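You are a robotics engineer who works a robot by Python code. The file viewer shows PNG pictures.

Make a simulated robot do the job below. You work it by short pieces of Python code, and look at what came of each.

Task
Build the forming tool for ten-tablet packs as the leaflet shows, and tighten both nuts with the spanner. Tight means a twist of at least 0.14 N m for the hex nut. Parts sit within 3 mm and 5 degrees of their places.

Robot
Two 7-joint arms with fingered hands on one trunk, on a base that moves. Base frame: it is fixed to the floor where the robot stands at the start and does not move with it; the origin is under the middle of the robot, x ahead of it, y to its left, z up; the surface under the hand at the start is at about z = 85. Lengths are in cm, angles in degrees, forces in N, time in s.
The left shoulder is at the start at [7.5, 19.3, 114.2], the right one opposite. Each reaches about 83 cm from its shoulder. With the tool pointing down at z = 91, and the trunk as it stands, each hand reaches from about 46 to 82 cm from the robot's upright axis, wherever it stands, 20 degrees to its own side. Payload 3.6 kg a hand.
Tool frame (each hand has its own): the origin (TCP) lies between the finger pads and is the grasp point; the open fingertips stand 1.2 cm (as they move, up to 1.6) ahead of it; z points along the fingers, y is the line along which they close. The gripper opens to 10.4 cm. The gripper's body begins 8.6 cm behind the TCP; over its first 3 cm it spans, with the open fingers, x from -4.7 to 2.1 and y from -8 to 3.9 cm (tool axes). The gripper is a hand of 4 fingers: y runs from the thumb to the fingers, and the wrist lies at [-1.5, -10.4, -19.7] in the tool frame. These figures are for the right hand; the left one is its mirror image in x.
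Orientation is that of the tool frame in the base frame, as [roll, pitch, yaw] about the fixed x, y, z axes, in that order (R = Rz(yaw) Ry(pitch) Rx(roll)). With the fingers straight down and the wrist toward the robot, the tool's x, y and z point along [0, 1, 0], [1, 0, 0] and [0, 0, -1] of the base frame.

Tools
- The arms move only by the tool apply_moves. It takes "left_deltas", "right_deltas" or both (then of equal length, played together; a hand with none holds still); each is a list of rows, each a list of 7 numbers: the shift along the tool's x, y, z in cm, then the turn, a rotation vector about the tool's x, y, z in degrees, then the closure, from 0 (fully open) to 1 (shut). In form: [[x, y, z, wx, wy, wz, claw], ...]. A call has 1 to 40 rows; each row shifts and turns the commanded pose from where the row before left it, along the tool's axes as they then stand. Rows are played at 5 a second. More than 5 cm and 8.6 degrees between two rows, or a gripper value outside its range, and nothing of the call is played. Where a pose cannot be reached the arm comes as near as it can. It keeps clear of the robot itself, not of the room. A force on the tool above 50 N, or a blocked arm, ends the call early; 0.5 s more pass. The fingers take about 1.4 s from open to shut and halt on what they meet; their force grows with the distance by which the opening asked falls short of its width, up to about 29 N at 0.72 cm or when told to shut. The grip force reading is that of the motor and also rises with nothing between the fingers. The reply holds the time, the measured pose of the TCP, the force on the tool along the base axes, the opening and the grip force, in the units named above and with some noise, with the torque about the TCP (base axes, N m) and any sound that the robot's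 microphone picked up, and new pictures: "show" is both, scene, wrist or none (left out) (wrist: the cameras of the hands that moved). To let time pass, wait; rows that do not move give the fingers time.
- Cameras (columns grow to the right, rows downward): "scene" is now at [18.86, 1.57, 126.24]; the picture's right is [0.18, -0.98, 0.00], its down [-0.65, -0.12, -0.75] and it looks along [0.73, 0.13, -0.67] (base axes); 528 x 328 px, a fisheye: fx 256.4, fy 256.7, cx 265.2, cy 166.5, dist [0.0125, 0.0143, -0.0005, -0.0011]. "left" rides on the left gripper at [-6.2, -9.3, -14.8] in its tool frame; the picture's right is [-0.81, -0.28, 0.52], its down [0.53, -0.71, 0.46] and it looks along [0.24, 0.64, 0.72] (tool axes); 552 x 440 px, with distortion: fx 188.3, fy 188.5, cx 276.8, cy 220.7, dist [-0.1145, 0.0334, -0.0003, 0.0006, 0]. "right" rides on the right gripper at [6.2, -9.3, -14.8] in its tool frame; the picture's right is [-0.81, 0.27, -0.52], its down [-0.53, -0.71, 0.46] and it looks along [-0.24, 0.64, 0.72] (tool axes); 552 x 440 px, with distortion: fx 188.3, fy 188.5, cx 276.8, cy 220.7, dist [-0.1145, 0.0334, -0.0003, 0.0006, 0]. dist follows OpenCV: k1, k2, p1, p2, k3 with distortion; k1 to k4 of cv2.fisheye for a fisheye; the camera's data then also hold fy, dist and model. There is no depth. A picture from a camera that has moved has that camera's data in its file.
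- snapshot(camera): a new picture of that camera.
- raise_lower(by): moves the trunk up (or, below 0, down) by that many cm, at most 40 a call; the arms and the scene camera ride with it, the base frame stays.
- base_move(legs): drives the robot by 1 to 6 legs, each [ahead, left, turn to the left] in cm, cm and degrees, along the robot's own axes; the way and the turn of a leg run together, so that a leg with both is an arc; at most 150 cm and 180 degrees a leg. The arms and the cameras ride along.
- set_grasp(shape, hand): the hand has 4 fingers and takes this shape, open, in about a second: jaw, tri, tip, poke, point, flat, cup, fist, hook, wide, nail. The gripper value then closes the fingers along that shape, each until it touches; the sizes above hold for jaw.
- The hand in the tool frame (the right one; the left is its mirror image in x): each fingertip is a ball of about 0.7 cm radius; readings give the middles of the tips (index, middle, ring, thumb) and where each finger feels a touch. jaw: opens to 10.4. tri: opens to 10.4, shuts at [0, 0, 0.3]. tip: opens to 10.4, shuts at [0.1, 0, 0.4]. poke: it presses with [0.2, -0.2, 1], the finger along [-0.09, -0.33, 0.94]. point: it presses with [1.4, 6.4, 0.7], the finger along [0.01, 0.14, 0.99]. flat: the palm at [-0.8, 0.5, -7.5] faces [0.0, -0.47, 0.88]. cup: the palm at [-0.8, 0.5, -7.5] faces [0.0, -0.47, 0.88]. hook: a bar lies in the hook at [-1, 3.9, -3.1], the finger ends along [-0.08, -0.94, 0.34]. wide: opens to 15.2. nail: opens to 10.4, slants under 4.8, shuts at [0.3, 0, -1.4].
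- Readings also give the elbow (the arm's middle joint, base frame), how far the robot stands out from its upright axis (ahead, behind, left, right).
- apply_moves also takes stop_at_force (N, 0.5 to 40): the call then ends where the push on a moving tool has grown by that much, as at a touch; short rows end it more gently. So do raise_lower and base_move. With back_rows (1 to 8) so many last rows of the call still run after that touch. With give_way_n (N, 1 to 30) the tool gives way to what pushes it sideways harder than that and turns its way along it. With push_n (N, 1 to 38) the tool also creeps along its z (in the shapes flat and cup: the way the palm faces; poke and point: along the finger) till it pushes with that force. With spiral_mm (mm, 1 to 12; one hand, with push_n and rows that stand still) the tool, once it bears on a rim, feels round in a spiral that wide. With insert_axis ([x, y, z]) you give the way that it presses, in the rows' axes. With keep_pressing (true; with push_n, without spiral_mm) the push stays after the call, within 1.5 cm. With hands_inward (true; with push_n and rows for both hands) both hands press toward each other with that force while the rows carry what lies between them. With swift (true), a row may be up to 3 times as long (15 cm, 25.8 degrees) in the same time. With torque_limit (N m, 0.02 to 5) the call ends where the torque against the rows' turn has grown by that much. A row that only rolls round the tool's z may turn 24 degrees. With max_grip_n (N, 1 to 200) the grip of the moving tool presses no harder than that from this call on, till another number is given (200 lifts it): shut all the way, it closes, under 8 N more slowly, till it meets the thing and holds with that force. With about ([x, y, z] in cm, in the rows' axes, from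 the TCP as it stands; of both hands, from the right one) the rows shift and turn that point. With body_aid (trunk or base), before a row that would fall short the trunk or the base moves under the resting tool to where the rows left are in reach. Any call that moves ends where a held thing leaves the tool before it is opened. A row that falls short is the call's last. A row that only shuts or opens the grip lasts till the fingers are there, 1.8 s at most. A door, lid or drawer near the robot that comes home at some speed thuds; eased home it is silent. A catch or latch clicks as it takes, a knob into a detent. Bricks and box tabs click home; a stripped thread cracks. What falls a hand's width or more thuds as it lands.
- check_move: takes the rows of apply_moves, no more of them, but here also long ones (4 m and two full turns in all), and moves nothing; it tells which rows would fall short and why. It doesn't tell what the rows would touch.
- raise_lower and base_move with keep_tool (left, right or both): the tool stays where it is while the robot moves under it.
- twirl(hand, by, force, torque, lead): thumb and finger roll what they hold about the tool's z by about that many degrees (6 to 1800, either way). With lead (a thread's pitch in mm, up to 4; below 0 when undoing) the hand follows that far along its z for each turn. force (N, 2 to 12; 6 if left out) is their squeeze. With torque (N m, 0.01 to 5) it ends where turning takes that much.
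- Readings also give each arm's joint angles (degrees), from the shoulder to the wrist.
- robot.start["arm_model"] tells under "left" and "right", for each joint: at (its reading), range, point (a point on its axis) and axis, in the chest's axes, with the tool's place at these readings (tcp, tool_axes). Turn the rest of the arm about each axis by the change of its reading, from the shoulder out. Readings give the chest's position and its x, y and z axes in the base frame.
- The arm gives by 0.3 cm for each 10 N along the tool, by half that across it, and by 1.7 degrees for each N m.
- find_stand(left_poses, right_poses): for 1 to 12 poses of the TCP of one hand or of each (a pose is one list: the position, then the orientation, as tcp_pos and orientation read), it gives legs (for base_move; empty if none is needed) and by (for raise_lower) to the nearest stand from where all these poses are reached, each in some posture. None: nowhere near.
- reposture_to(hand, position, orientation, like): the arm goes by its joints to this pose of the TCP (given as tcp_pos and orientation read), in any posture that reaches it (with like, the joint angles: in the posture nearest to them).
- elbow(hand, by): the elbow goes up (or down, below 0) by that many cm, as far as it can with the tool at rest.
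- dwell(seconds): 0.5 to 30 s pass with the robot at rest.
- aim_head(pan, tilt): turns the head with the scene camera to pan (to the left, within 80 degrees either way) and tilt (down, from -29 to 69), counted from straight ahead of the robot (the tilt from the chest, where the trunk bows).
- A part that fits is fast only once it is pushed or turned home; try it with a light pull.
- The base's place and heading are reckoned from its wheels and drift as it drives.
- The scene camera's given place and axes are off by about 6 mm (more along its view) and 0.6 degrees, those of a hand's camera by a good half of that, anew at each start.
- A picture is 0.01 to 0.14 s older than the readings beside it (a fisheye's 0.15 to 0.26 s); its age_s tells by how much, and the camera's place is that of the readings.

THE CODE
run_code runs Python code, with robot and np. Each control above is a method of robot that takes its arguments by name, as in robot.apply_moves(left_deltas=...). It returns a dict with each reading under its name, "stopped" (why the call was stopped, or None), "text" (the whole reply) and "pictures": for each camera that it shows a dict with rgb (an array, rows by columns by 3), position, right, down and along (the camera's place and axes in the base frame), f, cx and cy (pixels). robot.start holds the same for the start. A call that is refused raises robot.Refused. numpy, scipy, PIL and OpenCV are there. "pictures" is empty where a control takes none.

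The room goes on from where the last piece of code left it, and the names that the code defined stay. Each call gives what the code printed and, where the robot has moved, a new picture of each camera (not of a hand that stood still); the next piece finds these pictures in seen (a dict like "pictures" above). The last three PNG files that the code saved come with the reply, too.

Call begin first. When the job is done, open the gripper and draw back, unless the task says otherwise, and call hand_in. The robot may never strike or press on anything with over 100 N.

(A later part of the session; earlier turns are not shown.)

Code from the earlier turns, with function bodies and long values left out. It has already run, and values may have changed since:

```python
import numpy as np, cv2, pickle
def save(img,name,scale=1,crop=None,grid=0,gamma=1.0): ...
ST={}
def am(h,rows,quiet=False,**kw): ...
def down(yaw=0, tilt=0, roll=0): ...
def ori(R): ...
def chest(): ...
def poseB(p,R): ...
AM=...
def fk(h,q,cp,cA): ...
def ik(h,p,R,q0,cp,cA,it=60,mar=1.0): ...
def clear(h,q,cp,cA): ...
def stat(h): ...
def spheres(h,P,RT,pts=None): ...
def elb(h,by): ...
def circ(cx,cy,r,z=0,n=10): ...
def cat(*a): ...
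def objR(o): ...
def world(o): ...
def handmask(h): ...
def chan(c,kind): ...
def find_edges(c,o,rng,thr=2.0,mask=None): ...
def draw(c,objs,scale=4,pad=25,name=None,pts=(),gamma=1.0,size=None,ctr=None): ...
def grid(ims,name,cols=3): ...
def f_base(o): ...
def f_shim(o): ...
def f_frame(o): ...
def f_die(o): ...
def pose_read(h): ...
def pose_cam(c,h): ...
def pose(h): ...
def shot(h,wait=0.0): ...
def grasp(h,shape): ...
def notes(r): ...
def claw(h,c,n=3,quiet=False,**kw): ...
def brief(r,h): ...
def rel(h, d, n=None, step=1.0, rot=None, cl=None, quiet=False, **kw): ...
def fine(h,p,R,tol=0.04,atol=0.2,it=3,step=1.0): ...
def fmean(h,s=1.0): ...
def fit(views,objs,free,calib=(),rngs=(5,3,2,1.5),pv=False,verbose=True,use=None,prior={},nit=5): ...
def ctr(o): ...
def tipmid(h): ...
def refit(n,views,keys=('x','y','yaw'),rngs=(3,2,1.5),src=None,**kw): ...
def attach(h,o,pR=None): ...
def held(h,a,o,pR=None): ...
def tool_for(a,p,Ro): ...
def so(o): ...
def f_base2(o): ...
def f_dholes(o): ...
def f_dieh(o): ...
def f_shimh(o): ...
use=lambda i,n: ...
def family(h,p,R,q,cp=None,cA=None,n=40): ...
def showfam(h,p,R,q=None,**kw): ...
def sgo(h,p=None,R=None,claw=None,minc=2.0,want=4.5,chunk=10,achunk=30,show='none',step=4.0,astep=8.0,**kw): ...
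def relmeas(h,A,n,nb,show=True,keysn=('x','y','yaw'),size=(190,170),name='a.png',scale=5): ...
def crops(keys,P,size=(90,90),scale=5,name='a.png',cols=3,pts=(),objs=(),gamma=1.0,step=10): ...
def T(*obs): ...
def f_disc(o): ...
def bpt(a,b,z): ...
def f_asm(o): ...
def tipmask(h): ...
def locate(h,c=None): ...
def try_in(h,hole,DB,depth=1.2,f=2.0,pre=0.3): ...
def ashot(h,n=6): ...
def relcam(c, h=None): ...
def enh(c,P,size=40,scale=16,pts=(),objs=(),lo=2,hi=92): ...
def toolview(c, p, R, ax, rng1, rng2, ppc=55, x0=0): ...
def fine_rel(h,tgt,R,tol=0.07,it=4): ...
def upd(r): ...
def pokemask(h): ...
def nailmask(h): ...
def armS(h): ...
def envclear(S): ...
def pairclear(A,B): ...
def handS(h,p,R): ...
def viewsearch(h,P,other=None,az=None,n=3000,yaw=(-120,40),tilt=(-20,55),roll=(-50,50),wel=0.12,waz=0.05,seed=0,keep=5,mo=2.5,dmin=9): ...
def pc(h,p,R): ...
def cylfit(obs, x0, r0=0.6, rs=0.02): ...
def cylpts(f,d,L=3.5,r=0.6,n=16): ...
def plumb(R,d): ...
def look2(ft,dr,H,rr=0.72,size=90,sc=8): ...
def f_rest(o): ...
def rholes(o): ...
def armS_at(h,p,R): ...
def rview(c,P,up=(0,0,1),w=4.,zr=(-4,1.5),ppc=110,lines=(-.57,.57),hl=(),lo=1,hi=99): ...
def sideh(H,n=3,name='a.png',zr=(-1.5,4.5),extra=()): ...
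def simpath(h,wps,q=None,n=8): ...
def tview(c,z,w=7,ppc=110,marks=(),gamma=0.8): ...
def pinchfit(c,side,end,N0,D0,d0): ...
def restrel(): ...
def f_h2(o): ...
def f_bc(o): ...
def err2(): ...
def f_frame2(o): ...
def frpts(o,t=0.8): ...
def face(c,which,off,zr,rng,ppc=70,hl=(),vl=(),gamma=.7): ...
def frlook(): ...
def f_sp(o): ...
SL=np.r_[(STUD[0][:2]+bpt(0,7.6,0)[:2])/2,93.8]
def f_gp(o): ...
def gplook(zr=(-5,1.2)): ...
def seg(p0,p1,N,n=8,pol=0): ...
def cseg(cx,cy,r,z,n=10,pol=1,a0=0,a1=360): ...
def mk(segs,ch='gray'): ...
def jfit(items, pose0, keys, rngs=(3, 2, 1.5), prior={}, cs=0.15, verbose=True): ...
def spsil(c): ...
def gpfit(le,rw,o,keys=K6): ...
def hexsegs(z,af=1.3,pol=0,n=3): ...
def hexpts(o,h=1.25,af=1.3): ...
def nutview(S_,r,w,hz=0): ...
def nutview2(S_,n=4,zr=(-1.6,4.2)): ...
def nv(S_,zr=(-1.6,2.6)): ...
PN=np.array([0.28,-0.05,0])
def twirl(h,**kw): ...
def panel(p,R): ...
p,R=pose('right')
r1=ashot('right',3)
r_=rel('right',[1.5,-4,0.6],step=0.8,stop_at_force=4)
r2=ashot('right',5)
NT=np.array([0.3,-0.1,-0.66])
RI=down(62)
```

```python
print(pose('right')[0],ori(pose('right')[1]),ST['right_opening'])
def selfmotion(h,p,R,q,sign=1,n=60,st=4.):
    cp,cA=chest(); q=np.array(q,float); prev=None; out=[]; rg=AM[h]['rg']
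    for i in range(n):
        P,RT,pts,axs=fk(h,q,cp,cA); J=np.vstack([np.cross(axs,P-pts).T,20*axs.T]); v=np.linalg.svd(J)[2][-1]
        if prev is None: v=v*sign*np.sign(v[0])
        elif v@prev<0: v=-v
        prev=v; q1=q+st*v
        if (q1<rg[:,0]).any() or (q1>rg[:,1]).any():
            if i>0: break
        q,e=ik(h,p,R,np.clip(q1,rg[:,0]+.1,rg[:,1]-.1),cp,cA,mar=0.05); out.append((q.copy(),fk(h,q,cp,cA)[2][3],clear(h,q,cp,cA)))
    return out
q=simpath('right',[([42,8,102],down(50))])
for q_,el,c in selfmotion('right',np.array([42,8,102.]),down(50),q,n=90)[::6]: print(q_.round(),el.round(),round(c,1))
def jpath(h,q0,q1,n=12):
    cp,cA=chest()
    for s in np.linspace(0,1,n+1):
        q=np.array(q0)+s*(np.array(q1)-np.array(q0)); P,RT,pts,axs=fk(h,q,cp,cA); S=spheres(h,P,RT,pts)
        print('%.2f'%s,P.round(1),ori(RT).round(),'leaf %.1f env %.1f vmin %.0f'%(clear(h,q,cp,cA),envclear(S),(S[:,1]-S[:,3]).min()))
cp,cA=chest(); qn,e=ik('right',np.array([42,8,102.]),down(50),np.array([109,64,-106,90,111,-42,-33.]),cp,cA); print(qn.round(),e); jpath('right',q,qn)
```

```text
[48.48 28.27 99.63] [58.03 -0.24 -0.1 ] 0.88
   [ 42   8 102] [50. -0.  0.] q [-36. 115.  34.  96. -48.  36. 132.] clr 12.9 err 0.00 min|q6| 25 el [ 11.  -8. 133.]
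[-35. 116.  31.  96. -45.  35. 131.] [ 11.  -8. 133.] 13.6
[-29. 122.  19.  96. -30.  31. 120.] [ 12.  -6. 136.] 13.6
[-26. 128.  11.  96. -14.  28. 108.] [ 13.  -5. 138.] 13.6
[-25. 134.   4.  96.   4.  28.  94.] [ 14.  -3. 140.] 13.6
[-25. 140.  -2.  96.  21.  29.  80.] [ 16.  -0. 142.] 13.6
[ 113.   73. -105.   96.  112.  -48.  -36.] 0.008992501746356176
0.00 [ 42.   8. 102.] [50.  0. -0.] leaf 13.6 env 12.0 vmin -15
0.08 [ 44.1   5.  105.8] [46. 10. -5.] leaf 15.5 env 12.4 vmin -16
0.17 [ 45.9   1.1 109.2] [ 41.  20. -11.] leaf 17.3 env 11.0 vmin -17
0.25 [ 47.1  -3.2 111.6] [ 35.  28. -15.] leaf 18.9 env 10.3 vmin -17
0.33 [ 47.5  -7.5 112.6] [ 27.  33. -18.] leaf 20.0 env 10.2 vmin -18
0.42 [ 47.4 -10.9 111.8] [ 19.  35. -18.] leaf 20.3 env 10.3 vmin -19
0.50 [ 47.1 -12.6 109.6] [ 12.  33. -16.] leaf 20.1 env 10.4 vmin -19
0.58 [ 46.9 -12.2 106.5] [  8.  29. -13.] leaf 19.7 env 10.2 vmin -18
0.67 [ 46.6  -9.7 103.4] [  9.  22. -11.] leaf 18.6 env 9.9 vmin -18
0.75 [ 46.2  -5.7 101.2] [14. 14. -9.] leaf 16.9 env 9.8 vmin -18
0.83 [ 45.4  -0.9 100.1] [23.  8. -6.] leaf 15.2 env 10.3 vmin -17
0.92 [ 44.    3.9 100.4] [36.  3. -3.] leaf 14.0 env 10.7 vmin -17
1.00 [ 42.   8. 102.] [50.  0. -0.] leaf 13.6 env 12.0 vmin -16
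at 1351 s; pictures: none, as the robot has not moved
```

```python
sgo('right',[44,16,102],down(50),step=2.5)
cp,cA=chest(); PE=np.array([42,3,102.]); qn,e=ik('right',PE,down(50),np.array([109,64,-106,90,111,-42,-33.]),cp,cA)
jpath('right',ST['right_joint angles'],qn,8)
pos,orn=poseB(PE,down(50))
r_=upd(robot.reposture_to(hand='right',position=pos,orientation=orn,like=[float(x) for x in qn])); brief(r_,'right'); stat('right')
upd(robot.dwell(seconds=.5)); r2=ashot('right',4); save(tview(r2,-1.88,w=5,ppc=140,gamma=.6,marks=[NT]),'a.png')
```

```text
right at [ 43.91  15.84 102.07] [49.9 -0.   0.1] q [-38. 128.  33.  98. -47.  26. 143.] clear 12.7 op 0.88 F [ 0.  -0.4 -0.7]
0.00 [ 43.8  15.6 102.2] [50.  0.  0.] leaf 12.7 env 10.2 vmin -11
0.12 [ 47.9   6.2 109.5] [ 41.  14. -11.] leaf 16.3 env 8.7 vmin -14
0.25 [ 49.1  -4.7 115. ] [ 30.  25. -20.] leaf 20.4 env 8.2 vmin -16
0.38 [ 47.1 -14.8 116. ] [ 17.  31. -24.] leaf 20.6 env 10.3 vmin -19
0.50 [ 44.2 -20.6 112. ] [  4.  28. -22.] leaf 20.6 env 13.0 vmin -23
0.62 [ 42.4 -20.  105.6] [ -1.  19. -17.] leaf 20.5 env 14.0 vmin -23
0.75 [ 42.2 -13.8 100.5] [  7.   7. -12.] leaf 19.6 env 11.2 vmin -19
0.88 [42.4 -5.1 99.3] [26.  0. -5.] leaf 17.7 env 9.3 vmin -18
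1.00 [ 42.   3. 102.] [50.  0. -0.] leaf 16.8 env 12.0 vmin -17
Traceback (most recent call last):
  File "code206", line 5, in <module>
    r_=upd(robot.reposture_to(hand='right',position=pos,orientation=orn,like=[float(x) for x in qn])); brief(r_,'right'); stat('right')
           ~~~~~~~~~~~~~~~~~~^^^^^^^^^^^^^^^^^^^^^^^^^^^^^^^^^^^^^^^^^^^^^^^^^^^^^^^^^^^^^^^^^^^^^^^
Refused: it found no way there; nothing moved
at 1354 s; pictures: scene, right
```

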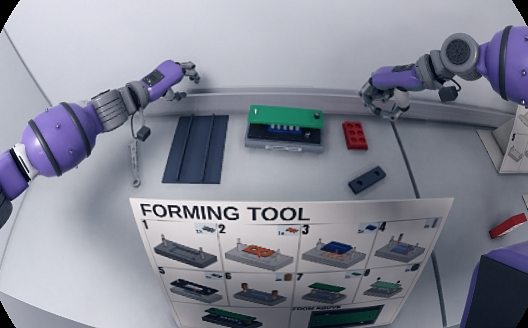

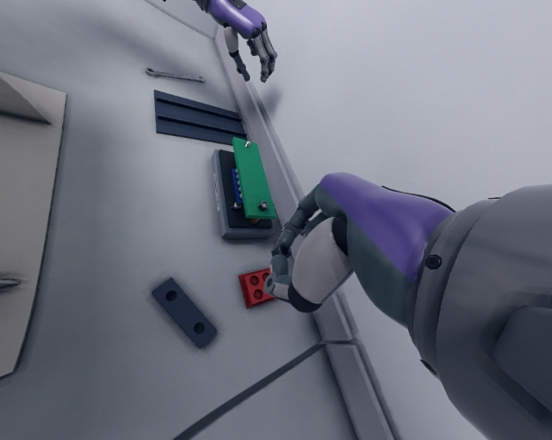

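```python
def ikpos(h,p,q0):
    cp,cA=chest(); q=np.array(q0,float); rg=AM[h]['rg']
    for k in range(60):
        P,RT,pts,axs=fk(h,q,cp,cA); J=np.cross(axs,P-pts).T; e=p-P
        if np.linalg.norm(e)<0.02: break
        q=np.clip(q+np.degrees(J.T@np.linalg.solve(J@J.T+np.eye(3),e*min(1,5/np.linalg.norm(e)))),rg[:,0]+4,rg[:,1]-4)
    return q,fk(h,q,cp,cA)[:2]
q0=np.array(ST['right_joint angles']); legs=[]; qp=q0
for s in (1/3,2/3):
    q,(P,RT)=ikpos('right',np.array([43,6,107.]),q0+s*(qn-q0)); legs.append((q,P,RT))
legs.append((qn,PE,down(50)))
for q,P,RT in legs: print(q.round(),P.round(1),ori(RT).round()); jpath('right',qp,q,4); qp=q
```

```text
[  4.  97.  -7. 111.   9.   4.  80.] [ 43.   6. 107.] [25. 32.  2.]
0.00 [ 43.8  15.6 102.2] [50.  0.  0.] leaf 12.7 env 10.2 vmin -11
0.25 [ 43.9  11.8 105.1] [45. 10. -1.] leaf 12.3 env 12.4 vmin -14
0.50 [ 43.7   8.7 107. ] [39. 19. -2.] leaf 12.1 env 12.8 vmin -16
0.75 [ 43.4   6.6 107.7] [32. 27. -1.] leaf 11.3 env 13.4 vmin -17
1.00 [ 43.   6. 107.] [25. 32.  2.] leaf 9.8 env 14.0 vmin -18
[ 64.  88. -55. 115.  69. -25.  18.] [ 43.   6. 107.] [20. 22. -1.]
0.00 [ 43.   6. 107.] [25. 32.  2.] leaf 9.8 env 14.0 vmin -18
0.25 [ 44.1   3.7 108.2] [19. 33. -0.] leaf 10.6 env 13.1 vmin -18
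0.50 [ 44.4   2.7 108.2] [16. 31. -1.] leaf 10.8 env 12.7 vmin -19
0.75 [ 44.    3.5 107.6] [16. 27. -1.] leaf 10.5 env 12.8 vmin -19
1.00 [ 43.   6. 107.] [20. 22. -1.] leaf 9.8 env 13.4 vmin -18
[ 111.   75. -103.   88.  118.  -52.  -47.] [ 42.   3. 102.] [50. -0.  0.]
0.00 [ 43.   6. 107.] [20. 22. -1.] leaf 9.8 env 13.4 vmin -18
0.25 [ 43.    4.3 103.8] [24. 14. -2.] leaf 11.1 env 13.0 vmin -18
0.50 [ 42.6   3.6 101.7] [31.  7. -2.] leaf 12.6 env 12.3 vmin -18
0.75 [ 42.2   3.3 101.1] [40.  2. -1.] leaf 14.4 env 11.3 vmin -17
1.00 [ 42.   3. 102.] [50.  0. -0.] leaf 16.8 env 12.0 vmin -17
at 1354 s; pictures: none, as the robot has not moved
```

```python
import inspect
for l in legs: print(np.round(l[0]), np.round(l[1],1))
print(pose('right')); print(pose('left'))
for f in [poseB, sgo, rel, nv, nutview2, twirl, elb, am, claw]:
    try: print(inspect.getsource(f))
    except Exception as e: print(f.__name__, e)
```

```text
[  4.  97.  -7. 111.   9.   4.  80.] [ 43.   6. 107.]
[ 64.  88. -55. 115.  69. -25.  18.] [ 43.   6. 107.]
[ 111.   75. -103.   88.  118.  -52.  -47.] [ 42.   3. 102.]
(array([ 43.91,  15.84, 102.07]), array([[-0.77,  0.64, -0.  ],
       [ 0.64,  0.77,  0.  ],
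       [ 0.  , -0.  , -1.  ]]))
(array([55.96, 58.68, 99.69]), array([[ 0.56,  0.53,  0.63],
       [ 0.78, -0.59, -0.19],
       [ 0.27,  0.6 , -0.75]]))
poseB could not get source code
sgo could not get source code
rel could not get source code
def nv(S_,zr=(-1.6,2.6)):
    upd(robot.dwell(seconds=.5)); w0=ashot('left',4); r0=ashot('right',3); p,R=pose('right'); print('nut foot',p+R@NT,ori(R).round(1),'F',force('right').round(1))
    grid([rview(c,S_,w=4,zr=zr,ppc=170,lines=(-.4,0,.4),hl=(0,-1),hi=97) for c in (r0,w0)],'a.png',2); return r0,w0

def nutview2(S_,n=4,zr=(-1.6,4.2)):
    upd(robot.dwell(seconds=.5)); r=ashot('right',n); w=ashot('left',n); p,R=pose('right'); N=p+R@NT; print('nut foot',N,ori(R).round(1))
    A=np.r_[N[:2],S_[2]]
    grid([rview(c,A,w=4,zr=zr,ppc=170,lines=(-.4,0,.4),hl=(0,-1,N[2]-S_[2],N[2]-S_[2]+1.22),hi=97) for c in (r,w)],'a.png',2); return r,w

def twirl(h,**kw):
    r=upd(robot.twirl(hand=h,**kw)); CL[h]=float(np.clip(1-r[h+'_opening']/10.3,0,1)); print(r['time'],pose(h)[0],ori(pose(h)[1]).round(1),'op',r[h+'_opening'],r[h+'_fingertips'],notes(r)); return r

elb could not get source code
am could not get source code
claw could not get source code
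at 1354 s; pictures: none, as the robot has not moved
```

```python
import glob
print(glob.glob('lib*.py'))
for q,P,RT in legs:
    pos,orn=poseB(P,RT)
    r=upd(robot.reposture_to(hand='right',position=pos,orientation=orn,like=list(map(float,q))))
    print(r['time'],pose('right')[0],ori(pose('right')[1]).round(1),r['right_opening'],r['stopped'],notes(r))
    print([k for k in r if 'joint' in k], r.get('right_joints'))
    if r['stopped']: break
save(tview(ashot('right',4),-1.88,w=5,marks=[NT]),'a.png')
```

```text
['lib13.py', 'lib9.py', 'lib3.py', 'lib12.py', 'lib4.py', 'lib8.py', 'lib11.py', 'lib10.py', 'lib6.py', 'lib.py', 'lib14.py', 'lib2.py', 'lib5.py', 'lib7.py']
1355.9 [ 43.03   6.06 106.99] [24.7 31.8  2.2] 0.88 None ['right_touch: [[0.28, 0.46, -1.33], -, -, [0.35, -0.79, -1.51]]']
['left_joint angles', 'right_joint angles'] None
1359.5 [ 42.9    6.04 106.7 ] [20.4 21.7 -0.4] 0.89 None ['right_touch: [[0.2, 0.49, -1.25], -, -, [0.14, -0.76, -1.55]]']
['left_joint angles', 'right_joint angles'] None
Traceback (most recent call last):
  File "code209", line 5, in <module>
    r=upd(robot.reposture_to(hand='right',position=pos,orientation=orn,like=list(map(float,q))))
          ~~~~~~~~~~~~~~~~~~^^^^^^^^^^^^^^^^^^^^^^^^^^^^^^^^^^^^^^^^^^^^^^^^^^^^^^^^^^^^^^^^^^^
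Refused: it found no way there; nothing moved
at 1360 s; pictures: scene, right, left
```

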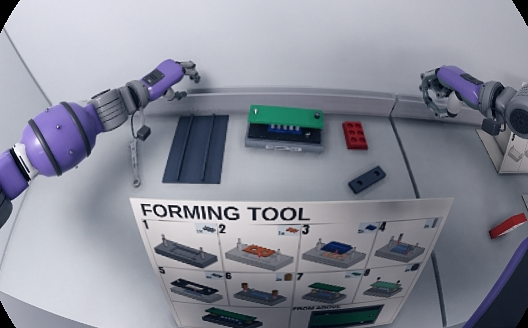

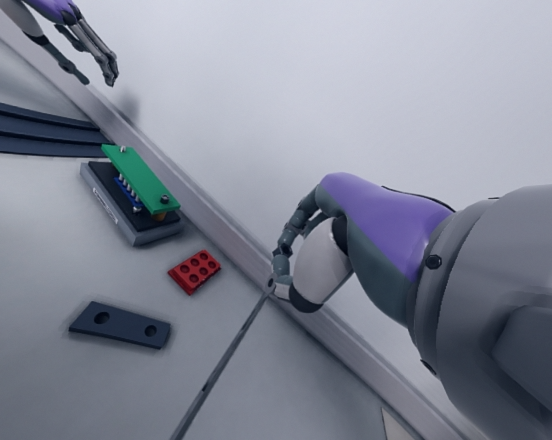

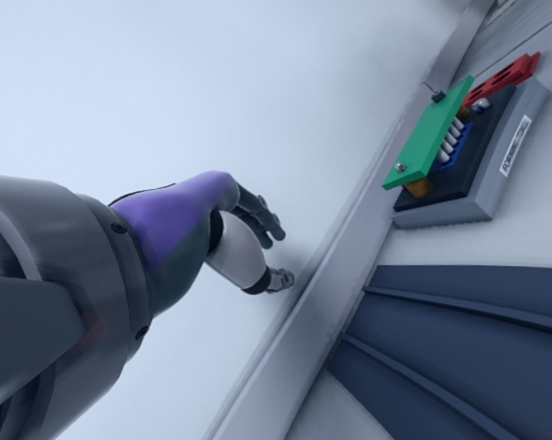

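```python
import subprocess
src=''.join(open(f).read() for f in ['lib.py']+['lib%d.py'%i for i in range(2,15)])
import re
def showsrc(n):
    ms=list(re.finditer(r'^def '+n+r'\(.*?(?=^\S)',src+'\nX',re.S|re.M))
    print(ms[-1].group(0) if ms else n+' none')
for n in ['poseB','sgo','rel','elb','am','claw','simpath','pc','stat','down','jpath','selfmotion','ikpos']: showsrc(n)
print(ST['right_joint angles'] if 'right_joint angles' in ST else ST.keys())
save(tview(ashot('right',4),-1.88,w=5,marks=[NT]),'a.png')
```

```text
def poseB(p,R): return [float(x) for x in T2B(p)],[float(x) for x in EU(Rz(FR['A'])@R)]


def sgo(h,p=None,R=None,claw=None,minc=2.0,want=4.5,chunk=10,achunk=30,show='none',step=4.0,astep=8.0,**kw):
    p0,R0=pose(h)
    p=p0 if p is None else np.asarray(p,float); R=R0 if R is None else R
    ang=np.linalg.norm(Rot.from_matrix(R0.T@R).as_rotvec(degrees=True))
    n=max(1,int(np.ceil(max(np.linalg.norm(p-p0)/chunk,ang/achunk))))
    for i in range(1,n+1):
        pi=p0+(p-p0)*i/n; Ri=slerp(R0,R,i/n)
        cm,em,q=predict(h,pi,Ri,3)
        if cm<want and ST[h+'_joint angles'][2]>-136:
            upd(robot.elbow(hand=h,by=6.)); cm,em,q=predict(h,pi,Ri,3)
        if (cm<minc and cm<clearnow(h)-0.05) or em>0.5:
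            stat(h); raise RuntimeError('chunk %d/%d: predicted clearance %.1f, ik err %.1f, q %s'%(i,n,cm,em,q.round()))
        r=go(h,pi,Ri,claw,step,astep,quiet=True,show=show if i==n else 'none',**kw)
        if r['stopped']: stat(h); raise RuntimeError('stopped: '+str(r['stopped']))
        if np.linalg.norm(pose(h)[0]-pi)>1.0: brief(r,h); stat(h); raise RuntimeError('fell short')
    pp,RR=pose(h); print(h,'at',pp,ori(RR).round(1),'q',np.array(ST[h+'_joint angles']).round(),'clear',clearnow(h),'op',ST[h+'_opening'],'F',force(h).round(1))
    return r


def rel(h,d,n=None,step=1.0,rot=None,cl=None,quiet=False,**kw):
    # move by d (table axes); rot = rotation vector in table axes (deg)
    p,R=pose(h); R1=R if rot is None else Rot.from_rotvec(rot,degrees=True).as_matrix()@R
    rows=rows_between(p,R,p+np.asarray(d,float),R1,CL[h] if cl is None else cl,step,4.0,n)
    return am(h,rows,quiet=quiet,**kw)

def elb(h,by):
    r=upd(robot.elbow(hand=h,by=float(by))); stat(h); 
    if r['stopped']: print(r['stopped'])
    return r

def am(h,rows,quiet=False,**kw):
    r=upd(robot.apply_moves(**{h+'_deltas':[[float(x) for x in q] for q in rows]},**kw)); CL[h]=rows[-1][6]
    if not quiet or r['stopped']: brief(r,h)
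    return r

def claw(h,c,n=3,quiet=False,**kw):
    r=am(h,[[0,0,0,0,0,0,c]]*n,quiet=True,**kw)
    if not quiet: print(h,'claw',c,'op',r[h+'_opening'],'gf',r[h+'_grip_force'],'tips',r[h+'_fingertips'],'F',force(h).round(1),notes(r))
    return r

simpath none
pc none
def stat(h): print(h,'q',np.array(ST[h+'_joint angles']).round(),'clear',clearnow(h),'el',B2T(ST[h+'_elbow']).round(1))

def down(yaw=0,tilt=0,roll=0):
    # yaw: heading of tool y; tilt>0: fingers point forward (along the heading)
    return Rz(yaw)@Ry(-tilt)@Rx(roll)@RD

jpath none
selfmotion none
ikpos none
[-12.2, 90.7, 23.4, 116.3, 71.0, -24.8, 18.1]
at 1360 s; pictures: a.png
```

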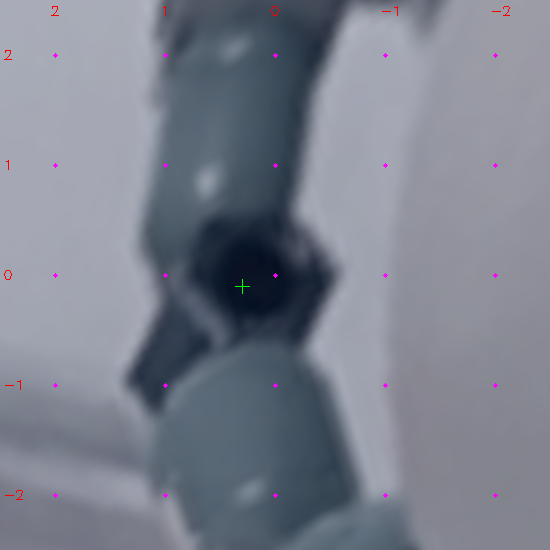

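```python
for n in ['predict','chk']: showsrc(n)
for j in robot.start['arm_model']['right']['joints'] if isinstance(robot.start['arm_model']['right'],dict) and 'joints' in robot.start['arm_model']['right'] else robot.start['arm_model']['right'].items(): print(j)
```

```text
('at', [130.82, 33.52, -58.93, 127.02, -99.02, 115.16, -94.46])
('range', [[-66.0, 170.0], [-23.0, 147.0], [-147.0, 147.0], [2.0, 144.0], [-164.0, 164.0], [-115.0, 115.0], [-172.0, 172.0]])
('point', [[2.0, -12.46, 0.0], [2.0, -19.26, 0.0], [7.9, -24.43, 5.1], [21.74, -34.41, 19.05], [19.9, -26.12, 23.67], [12.78, -8.44, 28.18], [17.85, -8.45, 26.04]])
('axis', [[0.0, -1.0, 0.0], [0.6537, 0.0, -0.7567], [0.6309, -0.5522, 0.545], [-0.7756, -0.4303, 0.4618], [-0.3635, 0.9026, 0.2305], [-0.388, 0.0782, -0.9183], [0.9211, -0.0007, -0.3892]])
('slides', [False, False, False, False, False, False, False])
('tcp', [31.71, -6.96, 16.35])
('tool_axes', [[0.0008, 1.0, 0.0003], [0.8652, -0.0008, 0.5014], [0.5014, -0.0002, -0.8652]])
at 1360 s; pictures: none, as the robot has not moved
```

```python
q0=np.array(ST['right_joint angles']); p,R=pose('right'); stat('right')
for sg in (1,-1):
    o=selfmotion('right',p,R,q0,sg,n=80)
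    print('sign',sg)
    for q,el,c in o[::5]+[o[-1]]: print(q.round(),el.round(),round(c,1))
RI=down(62)
simpath('right',[((42,3,102),down(50)),((45,15,100),down(55)),((50,35,99),RI),(SL+[0,0,2.3]-RI@NT,RI)])
```

```text
right q [-12.  91.  23. 116.  71. -25.  18.] clear 9.8 el [  1.  -11.9 124.9]
sign 1
[ -9.  91.  21. 117.  71. -25.  18.] [  1. -12. 125.] 9.7
[  4.  92.   6. 117.  70. -24.  20.] [  1. -12. 126.] 9.7
[  7. 100.  -2. 117.  66. -16.  29.] [  2. -11. 130.] 9.7
[  5. 106.  -5. 117.  56. -10.  44.] [  3. -11. 133.] 9.7
[  4. 109.  -6. 117.  43.  -7.  58.] [  3. -10. 134.] 9.7
[  4. 111.  -7. 117.  29.  -6.  73.] [  4. -10. 135.] 9.7
[  3. 113.  -7. 117.  16.  -5.  87.] [  4. -10. 136.] 9.7
[  3. 114.  -8. 117.   2.  -5. 102.] [  4.  -9. 136.] 9.7
[  2. 115.  -8. 117. -12.  -5. 116.] [  4.  -9. 137.] 9.7
[  2. 116.  -9. 117. -25.  -6. 131.] [  5.  -9. 137.] 9.7
[  1. 118. -10. 117. -39.  -7. 146.] [  5.  -8. 138.] 9.7
[  0. 121. -11. 117. -52.  -9. 160.] [  6.  -8. 139.] 9.7
[ -1. 123. -12. 117. -59. -11. 169.] [  6.  -7. 140.] 9.7
sign -1
[-15.  91.  26. 117.  71. -25.  18.] [  1. -12. 125.] 9.7
[-29.  90.  41. 117.  71. -25.  18.] [  1. -12. 125.] 9.7
[-43.  90.  55. 117.  71. -25.  18.] [  1. -12. 125.] 9.7
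[-57.  90.  69. 117.  71. -26.  18.] [  1. -12. 125.] 9.7
[-66.  90.  77. 117.  71. -26.  18.] [  1. -12. 125.] 9.7
   [ 42   3 102] [50. -0.  0.] q [-33. 110.  35.  90. 134. -44. -55.] clr 10.5 err 0.01 min|q6| 25 el [  9.  -9. 131.]
   [ 45  15 100] [55. -0.  0.] q [-42. 127.  38.  94. 137. -31. -48.] clr 13.7 err 0.00 min|q6| 31 el [ 16.  -5. 133.]
   [50 35 99] [62. -0.  0.] q [-65. 146.  69.  85. 107. -34. -18.] clr 9.5 err 1.49 min|q6| 25 el [ 25.   4. 127.]
   [52.8 41.8 95.7] [62. -0.  0.] q [-65. 146.  64.  91.  95. -20.  -5.] clr 9.4 err 7.80 min|q6| 20 el [ 25.   4. 127.]
at 1360 s; pictures: none, as the robot has not moved
```

```python
jpath('right',q0,legs[2][0],10)
cp,cA=chest()
for g in ([50,75,-40,110,75,-30,10],[70,75,-60,110,80,-30,0],[90,72,-80,105,90,-35,-10],[40,70,-25,115,75,-30,10]):
    q,(P,RT)=ikpos('right',np.array([42,4,106.]),g)
    print('cand',q.round(),P.round(1),ori(RT).round(), fk('right',q,cp,cA)[2][3].round(), round(clear('right',q,cp,cA),1))
```

```text
0.00 [ 43.    5.9 106.6] [20. 22. -0.] leaf 9.8 env 13.4 vmin -18
0.10 [ 42.6   3.7 104.9] [19. 18. -1.] leaf 10.5 env 13.6 vmin -18
0.20 [ 42.1   2.3 103.2] [19. 15. -0.] leaf 11.1 env 13.9 vmin -18
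0.30 [ 41.7   1.8 101.5] [20. 13.  1.] leaf 11.7 env 12.4 vmin -18
0.40 [ 41.4   1.8 100.1] [23. 10.  2.] leaf 12.1 env 10.8 vmin -18
0.50 [41.3  2.3 98.9] [26.  8.  2.] leaf 12.5 env 9.4 vmin -18
0.60 [41.3  3.  98.1] [30.  6.  3.] leaf 12.9 env 8.5 vmin -18
0.70 [41.4  3.7 97.7] [35.  4.  3.] leaf 13.4 env 8.0 vmin -17
0.80 [41.5  4.  97.9] [40.  2.  3.] leaf 14.2 env 8.0 vmin -17
0.90 [41.7  3.8 98.4] [45.  1.  2.] leaf 15.2 env 8.4 vmin -17
1.00 [41.9  3.  99.5] [50. -1.  1.] leaf 16.4 env 9.4 vmin -16
cand [ 51.  90. -37. 115.  77. -34.  10.] [ 42.   4. 106.] [21. 15. -3.] [  1. -12. 125.] 10.7
cand [ 72.  89. -57. 114.  82. -34.   0.] [ 42.   4. 106.] [27. 15. -6.] [  1. -12. 125.] 10.8
cand [ 94.  87. -77. 109.  92. -40. -10.] [ 42.   4. 106.] [30. 11. -4.] [  2. -12. 125.] 12.5
cand [ 38.  88. -22. 115.  76. -36.  10.] [ 42.   4. 106.] [22. 14. -4.] [  1. -12. 124.] 10.7
at 1360 s; pictures: none, as the robot has not moved
```

```python
cands=[]
for P,RT in [((44,6,107),down(40,10)),((45,8,107),down(30,15)),((44,4,105),down(50)),((48,8,108),down(25,20))]:
    for seed in ([100,75,-90,100,100,-45,-30],):
        q,e=ik('right',np.array(P,float),RT,np.array(seed,float),cp,cA)
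        print(P,q.round(),round(e,2),fk('right',q,cp,cA)[2][3].round(),round(clear('right',q,cp,cA),1)); cands.append((q,np.array(P,float),RT))
        jpath('right',q0,q,4)
```

```text
(44, 6, 107) [104.  79. -85.  98. 110. -47. -29.] 0.01 [  6. -11. 125.] 15.7
0.00 [ 43.    5.9 106.6] [20. 22. -0.] leaf 9.8 env 13.4 vmin -18
0.25 [ 42.8   3.3 105.4] [19. 18.  0.] leaf 11.4 env 13.4 vmin -18
0.50 [ 42.9   3.5 104.6] [23. 15.  2.] leaf 12.5 env 13.0 vmin -18
0.75 [ 43.5   5.  105. ] [31. 12.  2.] leaf 13.7 env 12.4 vmin -18
1.00 [ 44.   6. 107.] [40. 10. -0.] leaf 15.7 env 12.1 vmin -17
(45, 8, 107) [104.  81. -87. 107.  93. -36.  -6.] 0.0 [  6. -11. 125.] 13.1
0.00 [ 43.    5.9 106.6] [20. 22. -0.] leaf 9.8 env 13.4 vmin -18
0.25 [ 43.    4.6 106. ] [19. 20.  1.] leaf 10.7 env 13.3 vmin -18
0.50 [ 43.5   5.4 105.6] [20. 19.  3.] leaf 11.2 env 12.7 vmin -18
0.75 [ 44.3   7.1 105.9] [25. 17.  3.] leaf 11.8 env 11.8 vmin -18
1.00 [ 45.   8. 107.] [30. 15.  0.] leaf 13.1 env 11.1 vmin -18
(44, 4, 105) [106.  73. -86.  87. 112. -61. -41.] 0.0 [ 10. -10. 125.] 16.0
0.00 [ 43.    5.9 106.6] [20. 22. -0.] leaf 9.8 env 13.4 vmin -18
0.25 [ 42.5   1.2 103.8] [18. 15. -1.] leaf 12.3 env 13.5 vmin -18
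0.50 [ 42.5   1.3 101.6] [24.  9.  1.] leaf 13.8 env 12.3 vmin -18
0.75 [ 43.2   3.3 101.8] [36.  4.  2.] leaf 15.4 env 12.1 vmin -17
1.00 [ 44.   4. 105.] [50. -0. -0.] leaf 16.0 env 12.1 vmin -16
(48, 8, 108) [104.  79. -88. 105.  85. -30.   3.] 0.02 [  7. -11. 124.] 14.3
0.00 [ 43.    5.9 106.6] [20. 22. -0.] leaf 9.8 env 13.4 vmin -18
0.25 [ 43.5   4.4 106.2] [17. 22.  2.] leaf 10.9 env 12.9 vmin -18
0.50 [ 44.7   5.2 105.9] [17. 22.  4.] leaf 11.6 env 11.6 vmin -18
0.75 [ 46.4   7.1 106.4] [21. 21.  4.] leaf 12.6 env 9.9 vmin -18
1.00 [ 48.   8. 108.] [25. 20.  0.] leaf 14.3 env 8.3 vmin -17
at 1360 s; pictures: none, as the robot has not moved
```

```python
for q,P,RT in [cands[i] for i in (0,2,1,3)]:
    pos,orn=poseB(P,RT)
    try:
        r=upd(robot.reposture_to(hand='right',position=pos,orientation=orn,like=list(map(float,q))))
        print(r['time'],pose('right')[0],ori(pose('right')[1]).round(1),r['right_opening'],r['stopped'],notes(r)); stat('right'); break
    except robot.Refused as e: print('refused',e)
```

```text
1363.3 [ 43.94   6.04 107.06] [40.1 10.  -0.2] 0.89 None ['right_touch: [[0.19, 0.41, -1.19], -, -, [0.28, -0.81, -1.48]]']
right q [ 95.  79. -74.  98. 108. -48. -28.] clear 15.7 el [  6.5 -10.7 123.9]
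at 1363 s; pictures: scene, right, left
```

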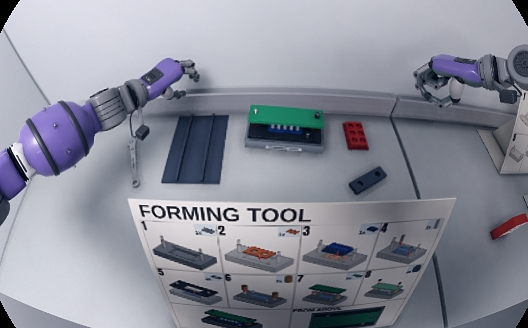

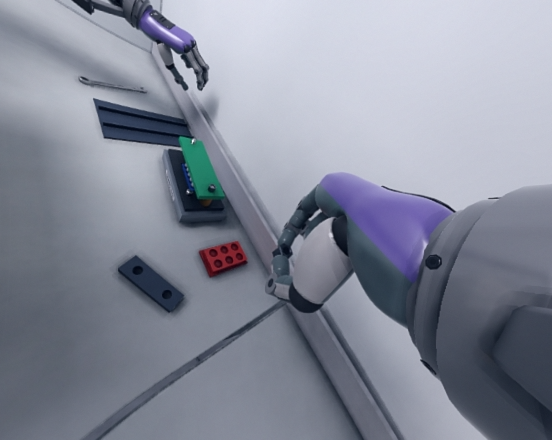

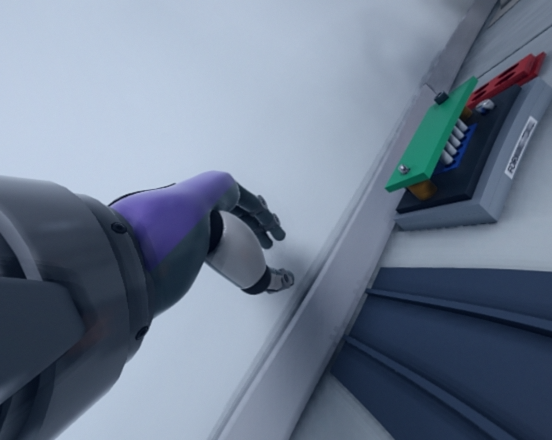

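```python
simpath('right',[((47,10,103),down(50)),((48,22,101),down(56)),((50,35,99),RI),(SL+[0,0,2.3]-RI@NT,RI)])
print(pc('right',SL+[0,0,2.3]-RI@NT,RI))
save(tview(ashot('right',4),-1.88,w=5,marks=[NT]),'a.png')
```

```text
[ 47  10 103] [50. -0.  0.] q [ 97.  64. -77.  86. 103. -59. -33.] clr 13.7 err 0.02 min|q6| 50 el [ 14.  -7. 122.]
   [ 48  22 101] [56. -0.  0.] q [ 97.  51. -81.  89.  95. -55. -22.] clr 10.0 err 0.02 min|q6| 55 el [ 19.  -3. 121.]
   [50 35 99] [62. -0.  0.] q [ 97.  32. -83.  79.  91. -53. -18.] clr 4.6 err 0.03 min|q6| 53 el [ 25.   6. 120.]
   [52.8 41.8 95.7] [62. -0.  0.] q [ 95.  17. -84.  62.  90. -50. -21.] clr 2.3 err 0.03 min|q6| 50 el [ 27.  13. 118.]
(7.2, -1.1, 2.2, np.float64(0.02))
at 1363 s; pictures: a.png
```

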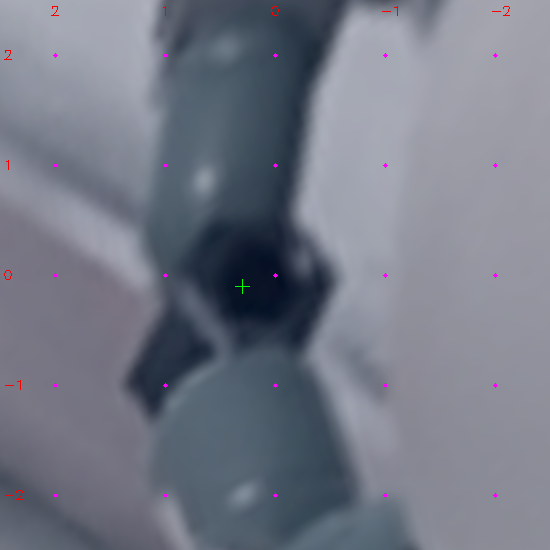

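```python
sgo('right',(47,10,103),down(50)); elb('right',5)
sgo('right',(48,22,101),down(56)); sgo('right',(50,35,99),RI); elb('right',4)
sgo('right',SL+[0,0,2.4]-RI@NT,RI); elb('right',2)
r_,w_=nutview2(SL)
```

```text
right at [ 46.97  10.03 102.99] [49.9 -0.   0.2] q [ 94.  63. -78.  84. 104. -58. -34.] clear 14.2 op 0.89 F [-0.1 -1.  -0.2]
right q [ 116.   62. -109.   84.  118.  -48.  -39.] clear 15.8 el [ 14.   -6.8 128. ]
right at [ 47.93  22.19 100.92] [56.1 -0.   0. ] q [ 115.   49. -110.   88.  112.  -41.  -28.] clear 13.0 op 0.89 F [0.2 0.2 0. ]
right at [50.16 34.98 98.72] [62.3 -0.1  0.1] q [ 110.   29. -109.   76.  112.  -38.  -25.] clear 9.2 op 0.89 F [-1.3 -0.3 -0.3]
right q [ 120.   25. -126.   77.  131.  -30.  -34.] clear 11.5 el [ 26.    8.6 130.5]
right at [52.75 41.78 95.95] [62.2 -0.   0.1] q [ 111.   12. -121.   60.  131.  -32.  -34.] clear 8.5 op 0.89 F [ 0.9 -0.9  1. ]
right q [ 114.   10. -130.   60.  145.  -29.  -41.] clear 9.8 el [ 27.8  16.6 128. ]
nut foot [52.58 41.84 96.53] [62.2  0.  -0.1]
picture right = [ 0.48 -0.88  0.  ] elev 57 dist 19.8
picture right = [-0.81 -0.59  0.  ] elev 20 dist 26.7
at 1372 s; pictures: scene, right, a.png
```

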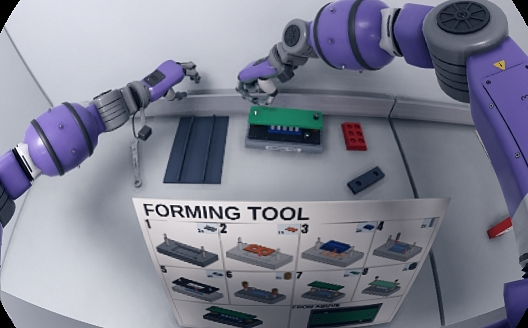

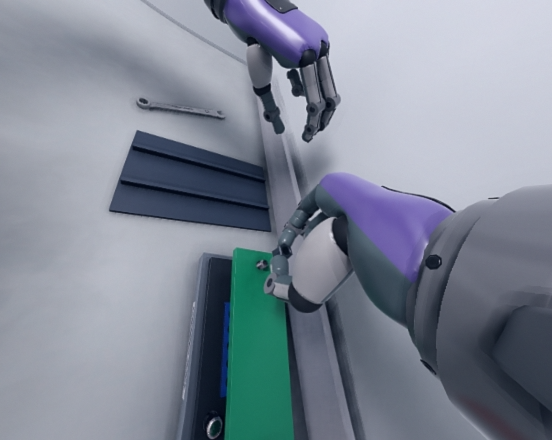

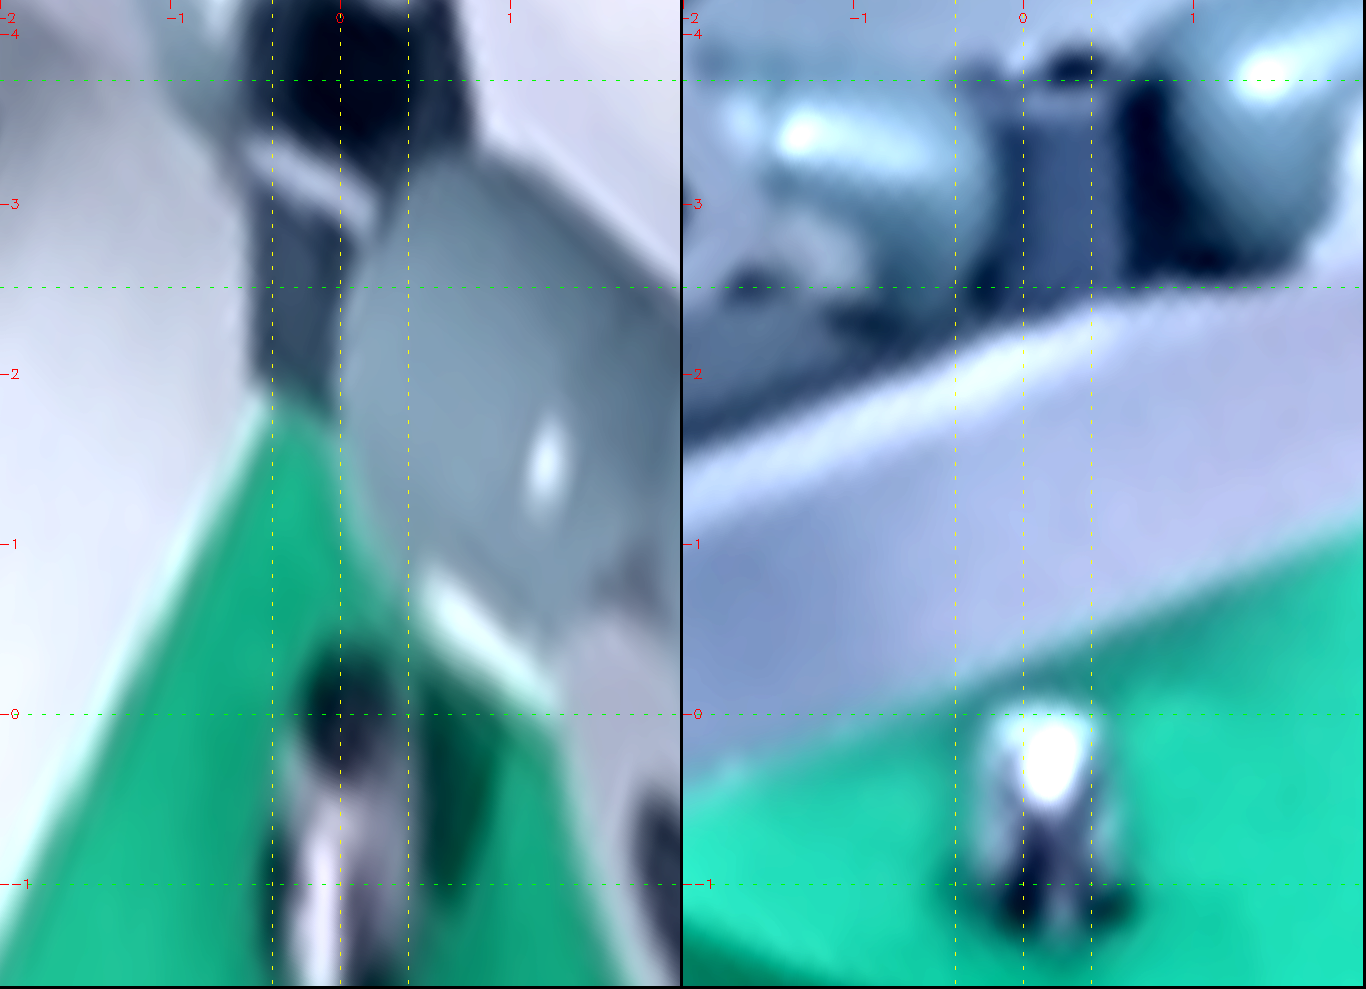

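```python
rel('right',[0.08,0.14,-2.0],step=0.4,stop_at_force=3,quiet=True)
r_,w_=nv(SL)
```

```text
nut foot [52.66 42.07 94.59] [62.2 -0.  -0. ] F [0.2 0.6 0.5]
picture right = [ 0.47 -0.88  0.  ] elev 54 dist 18.1
picture right = [-0.81 -0.58  0.  ] elev 20 dist 26.7
at 1374 s; pictures: scene, right, a.png
```

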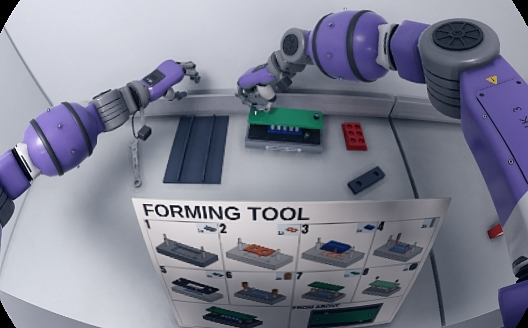

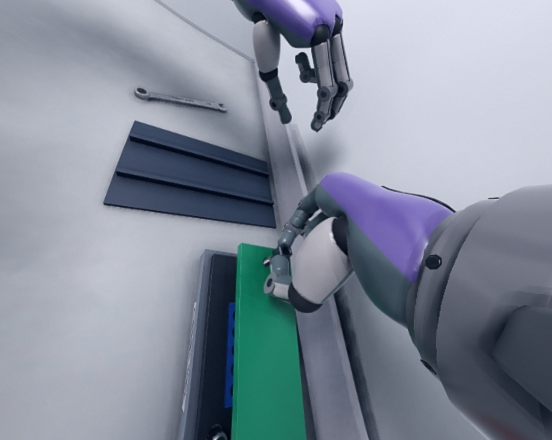

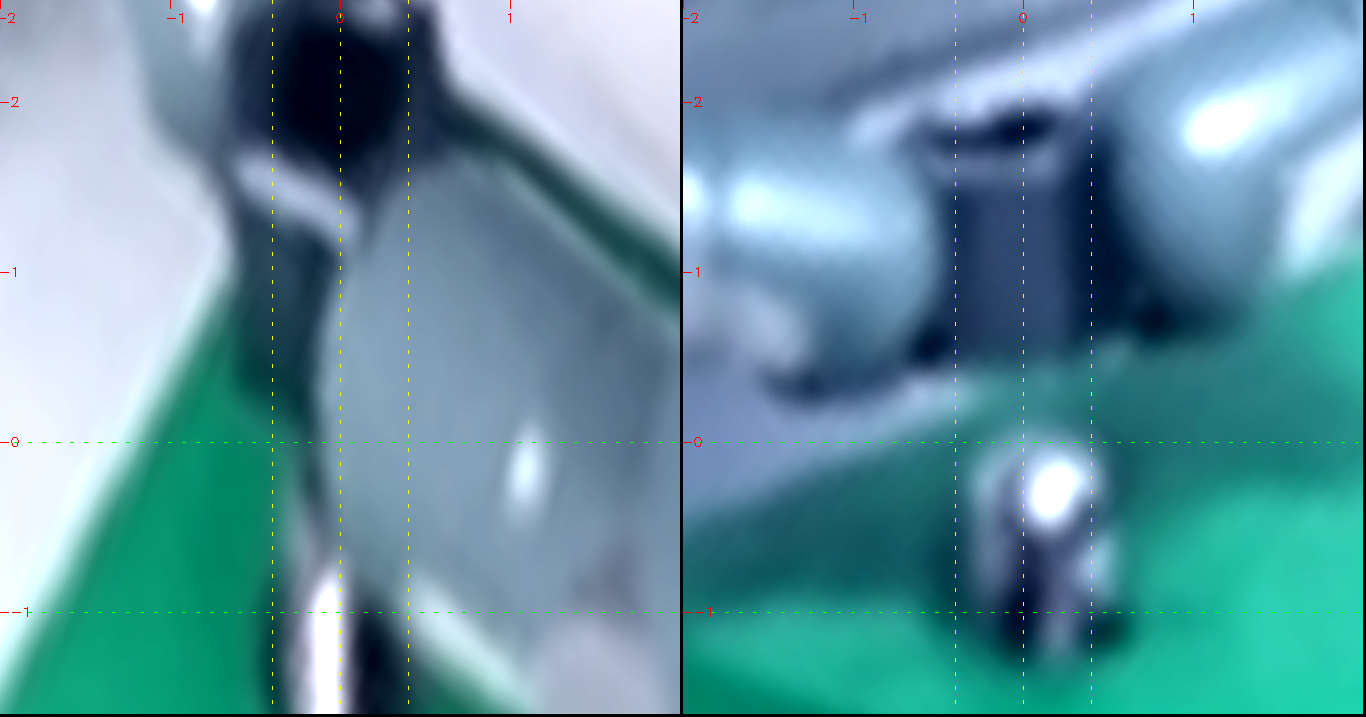

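```python
rel('right',[-0.11,-0.12,-0.3],n=3,stop_at_force=3,quiet=True)
r_,w_=nv(SL)
```

```text
nut foot [52.69 42.04 94.42] [62.2  0.1  0. ] F [ 0.5  0.2 -0.5]
picture right = [ 0.47 -0.88  0.  ] elev 54 dist 18.0
picture right = [-0.81 -0.58  0.  ] elev 20 dist 26.7
at 1376 s; pictures: scene, a.png
```

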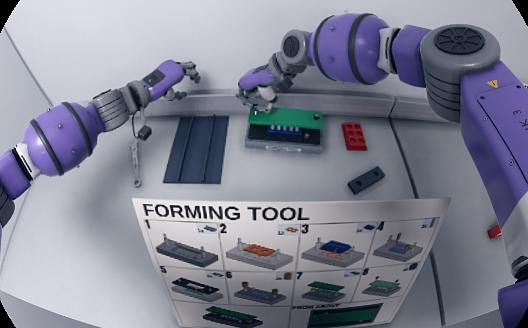

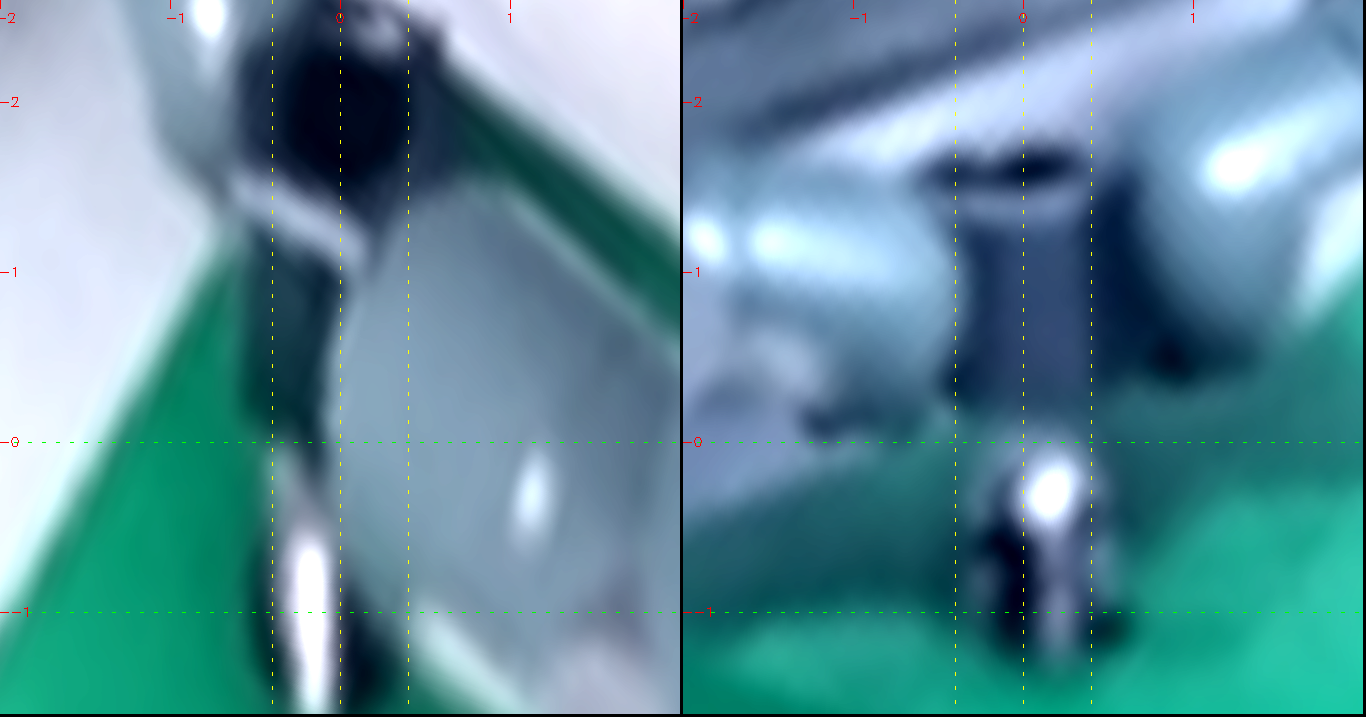

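```python
rel('right',[-0.08,0.0,-0.1],n=2,stop_at_force=3,quiet=True)
r=rel('right',[0,0,-1.0],step=0.07,stop_at_force=2.5)
r_,w_=nv(SL)
```

```text
t 1380.0 right p [52.73 41.83 92.71] ytr [62.3  0.1 -0. ] F [-0.9 -1.1  0.6] T [ 0.05 -0.02  0.01] op 0.91 gf 5.8 clr 7.0 STOP: stopped in row 15 (right hand): the force on the tool changed by as much as was asked; the commanded pose now lies on the row's line, as far along as the tool got ['right_touch: [[0.07, 0.47, -0.99], -, -, [0.26, -0.78, -1.5]]', "stopped in row 15 (right hand): the force on the tool changed by as much as was asked; the commanded pose now lies on the row's line, as far along as the tool got"]
nut foot [52.42 41.88 93.37] [62.3  0.1 -0. ] F [ 0.1 -0.6 -0.1]
picture right = [ 0.47 -0.88  0.  ] elev 51 dist 17.3
picture right = [-0.81 -0.58  0.  ] elev 20 dist 26.7
at 1380 s; pictures: scene, right, a.png
```

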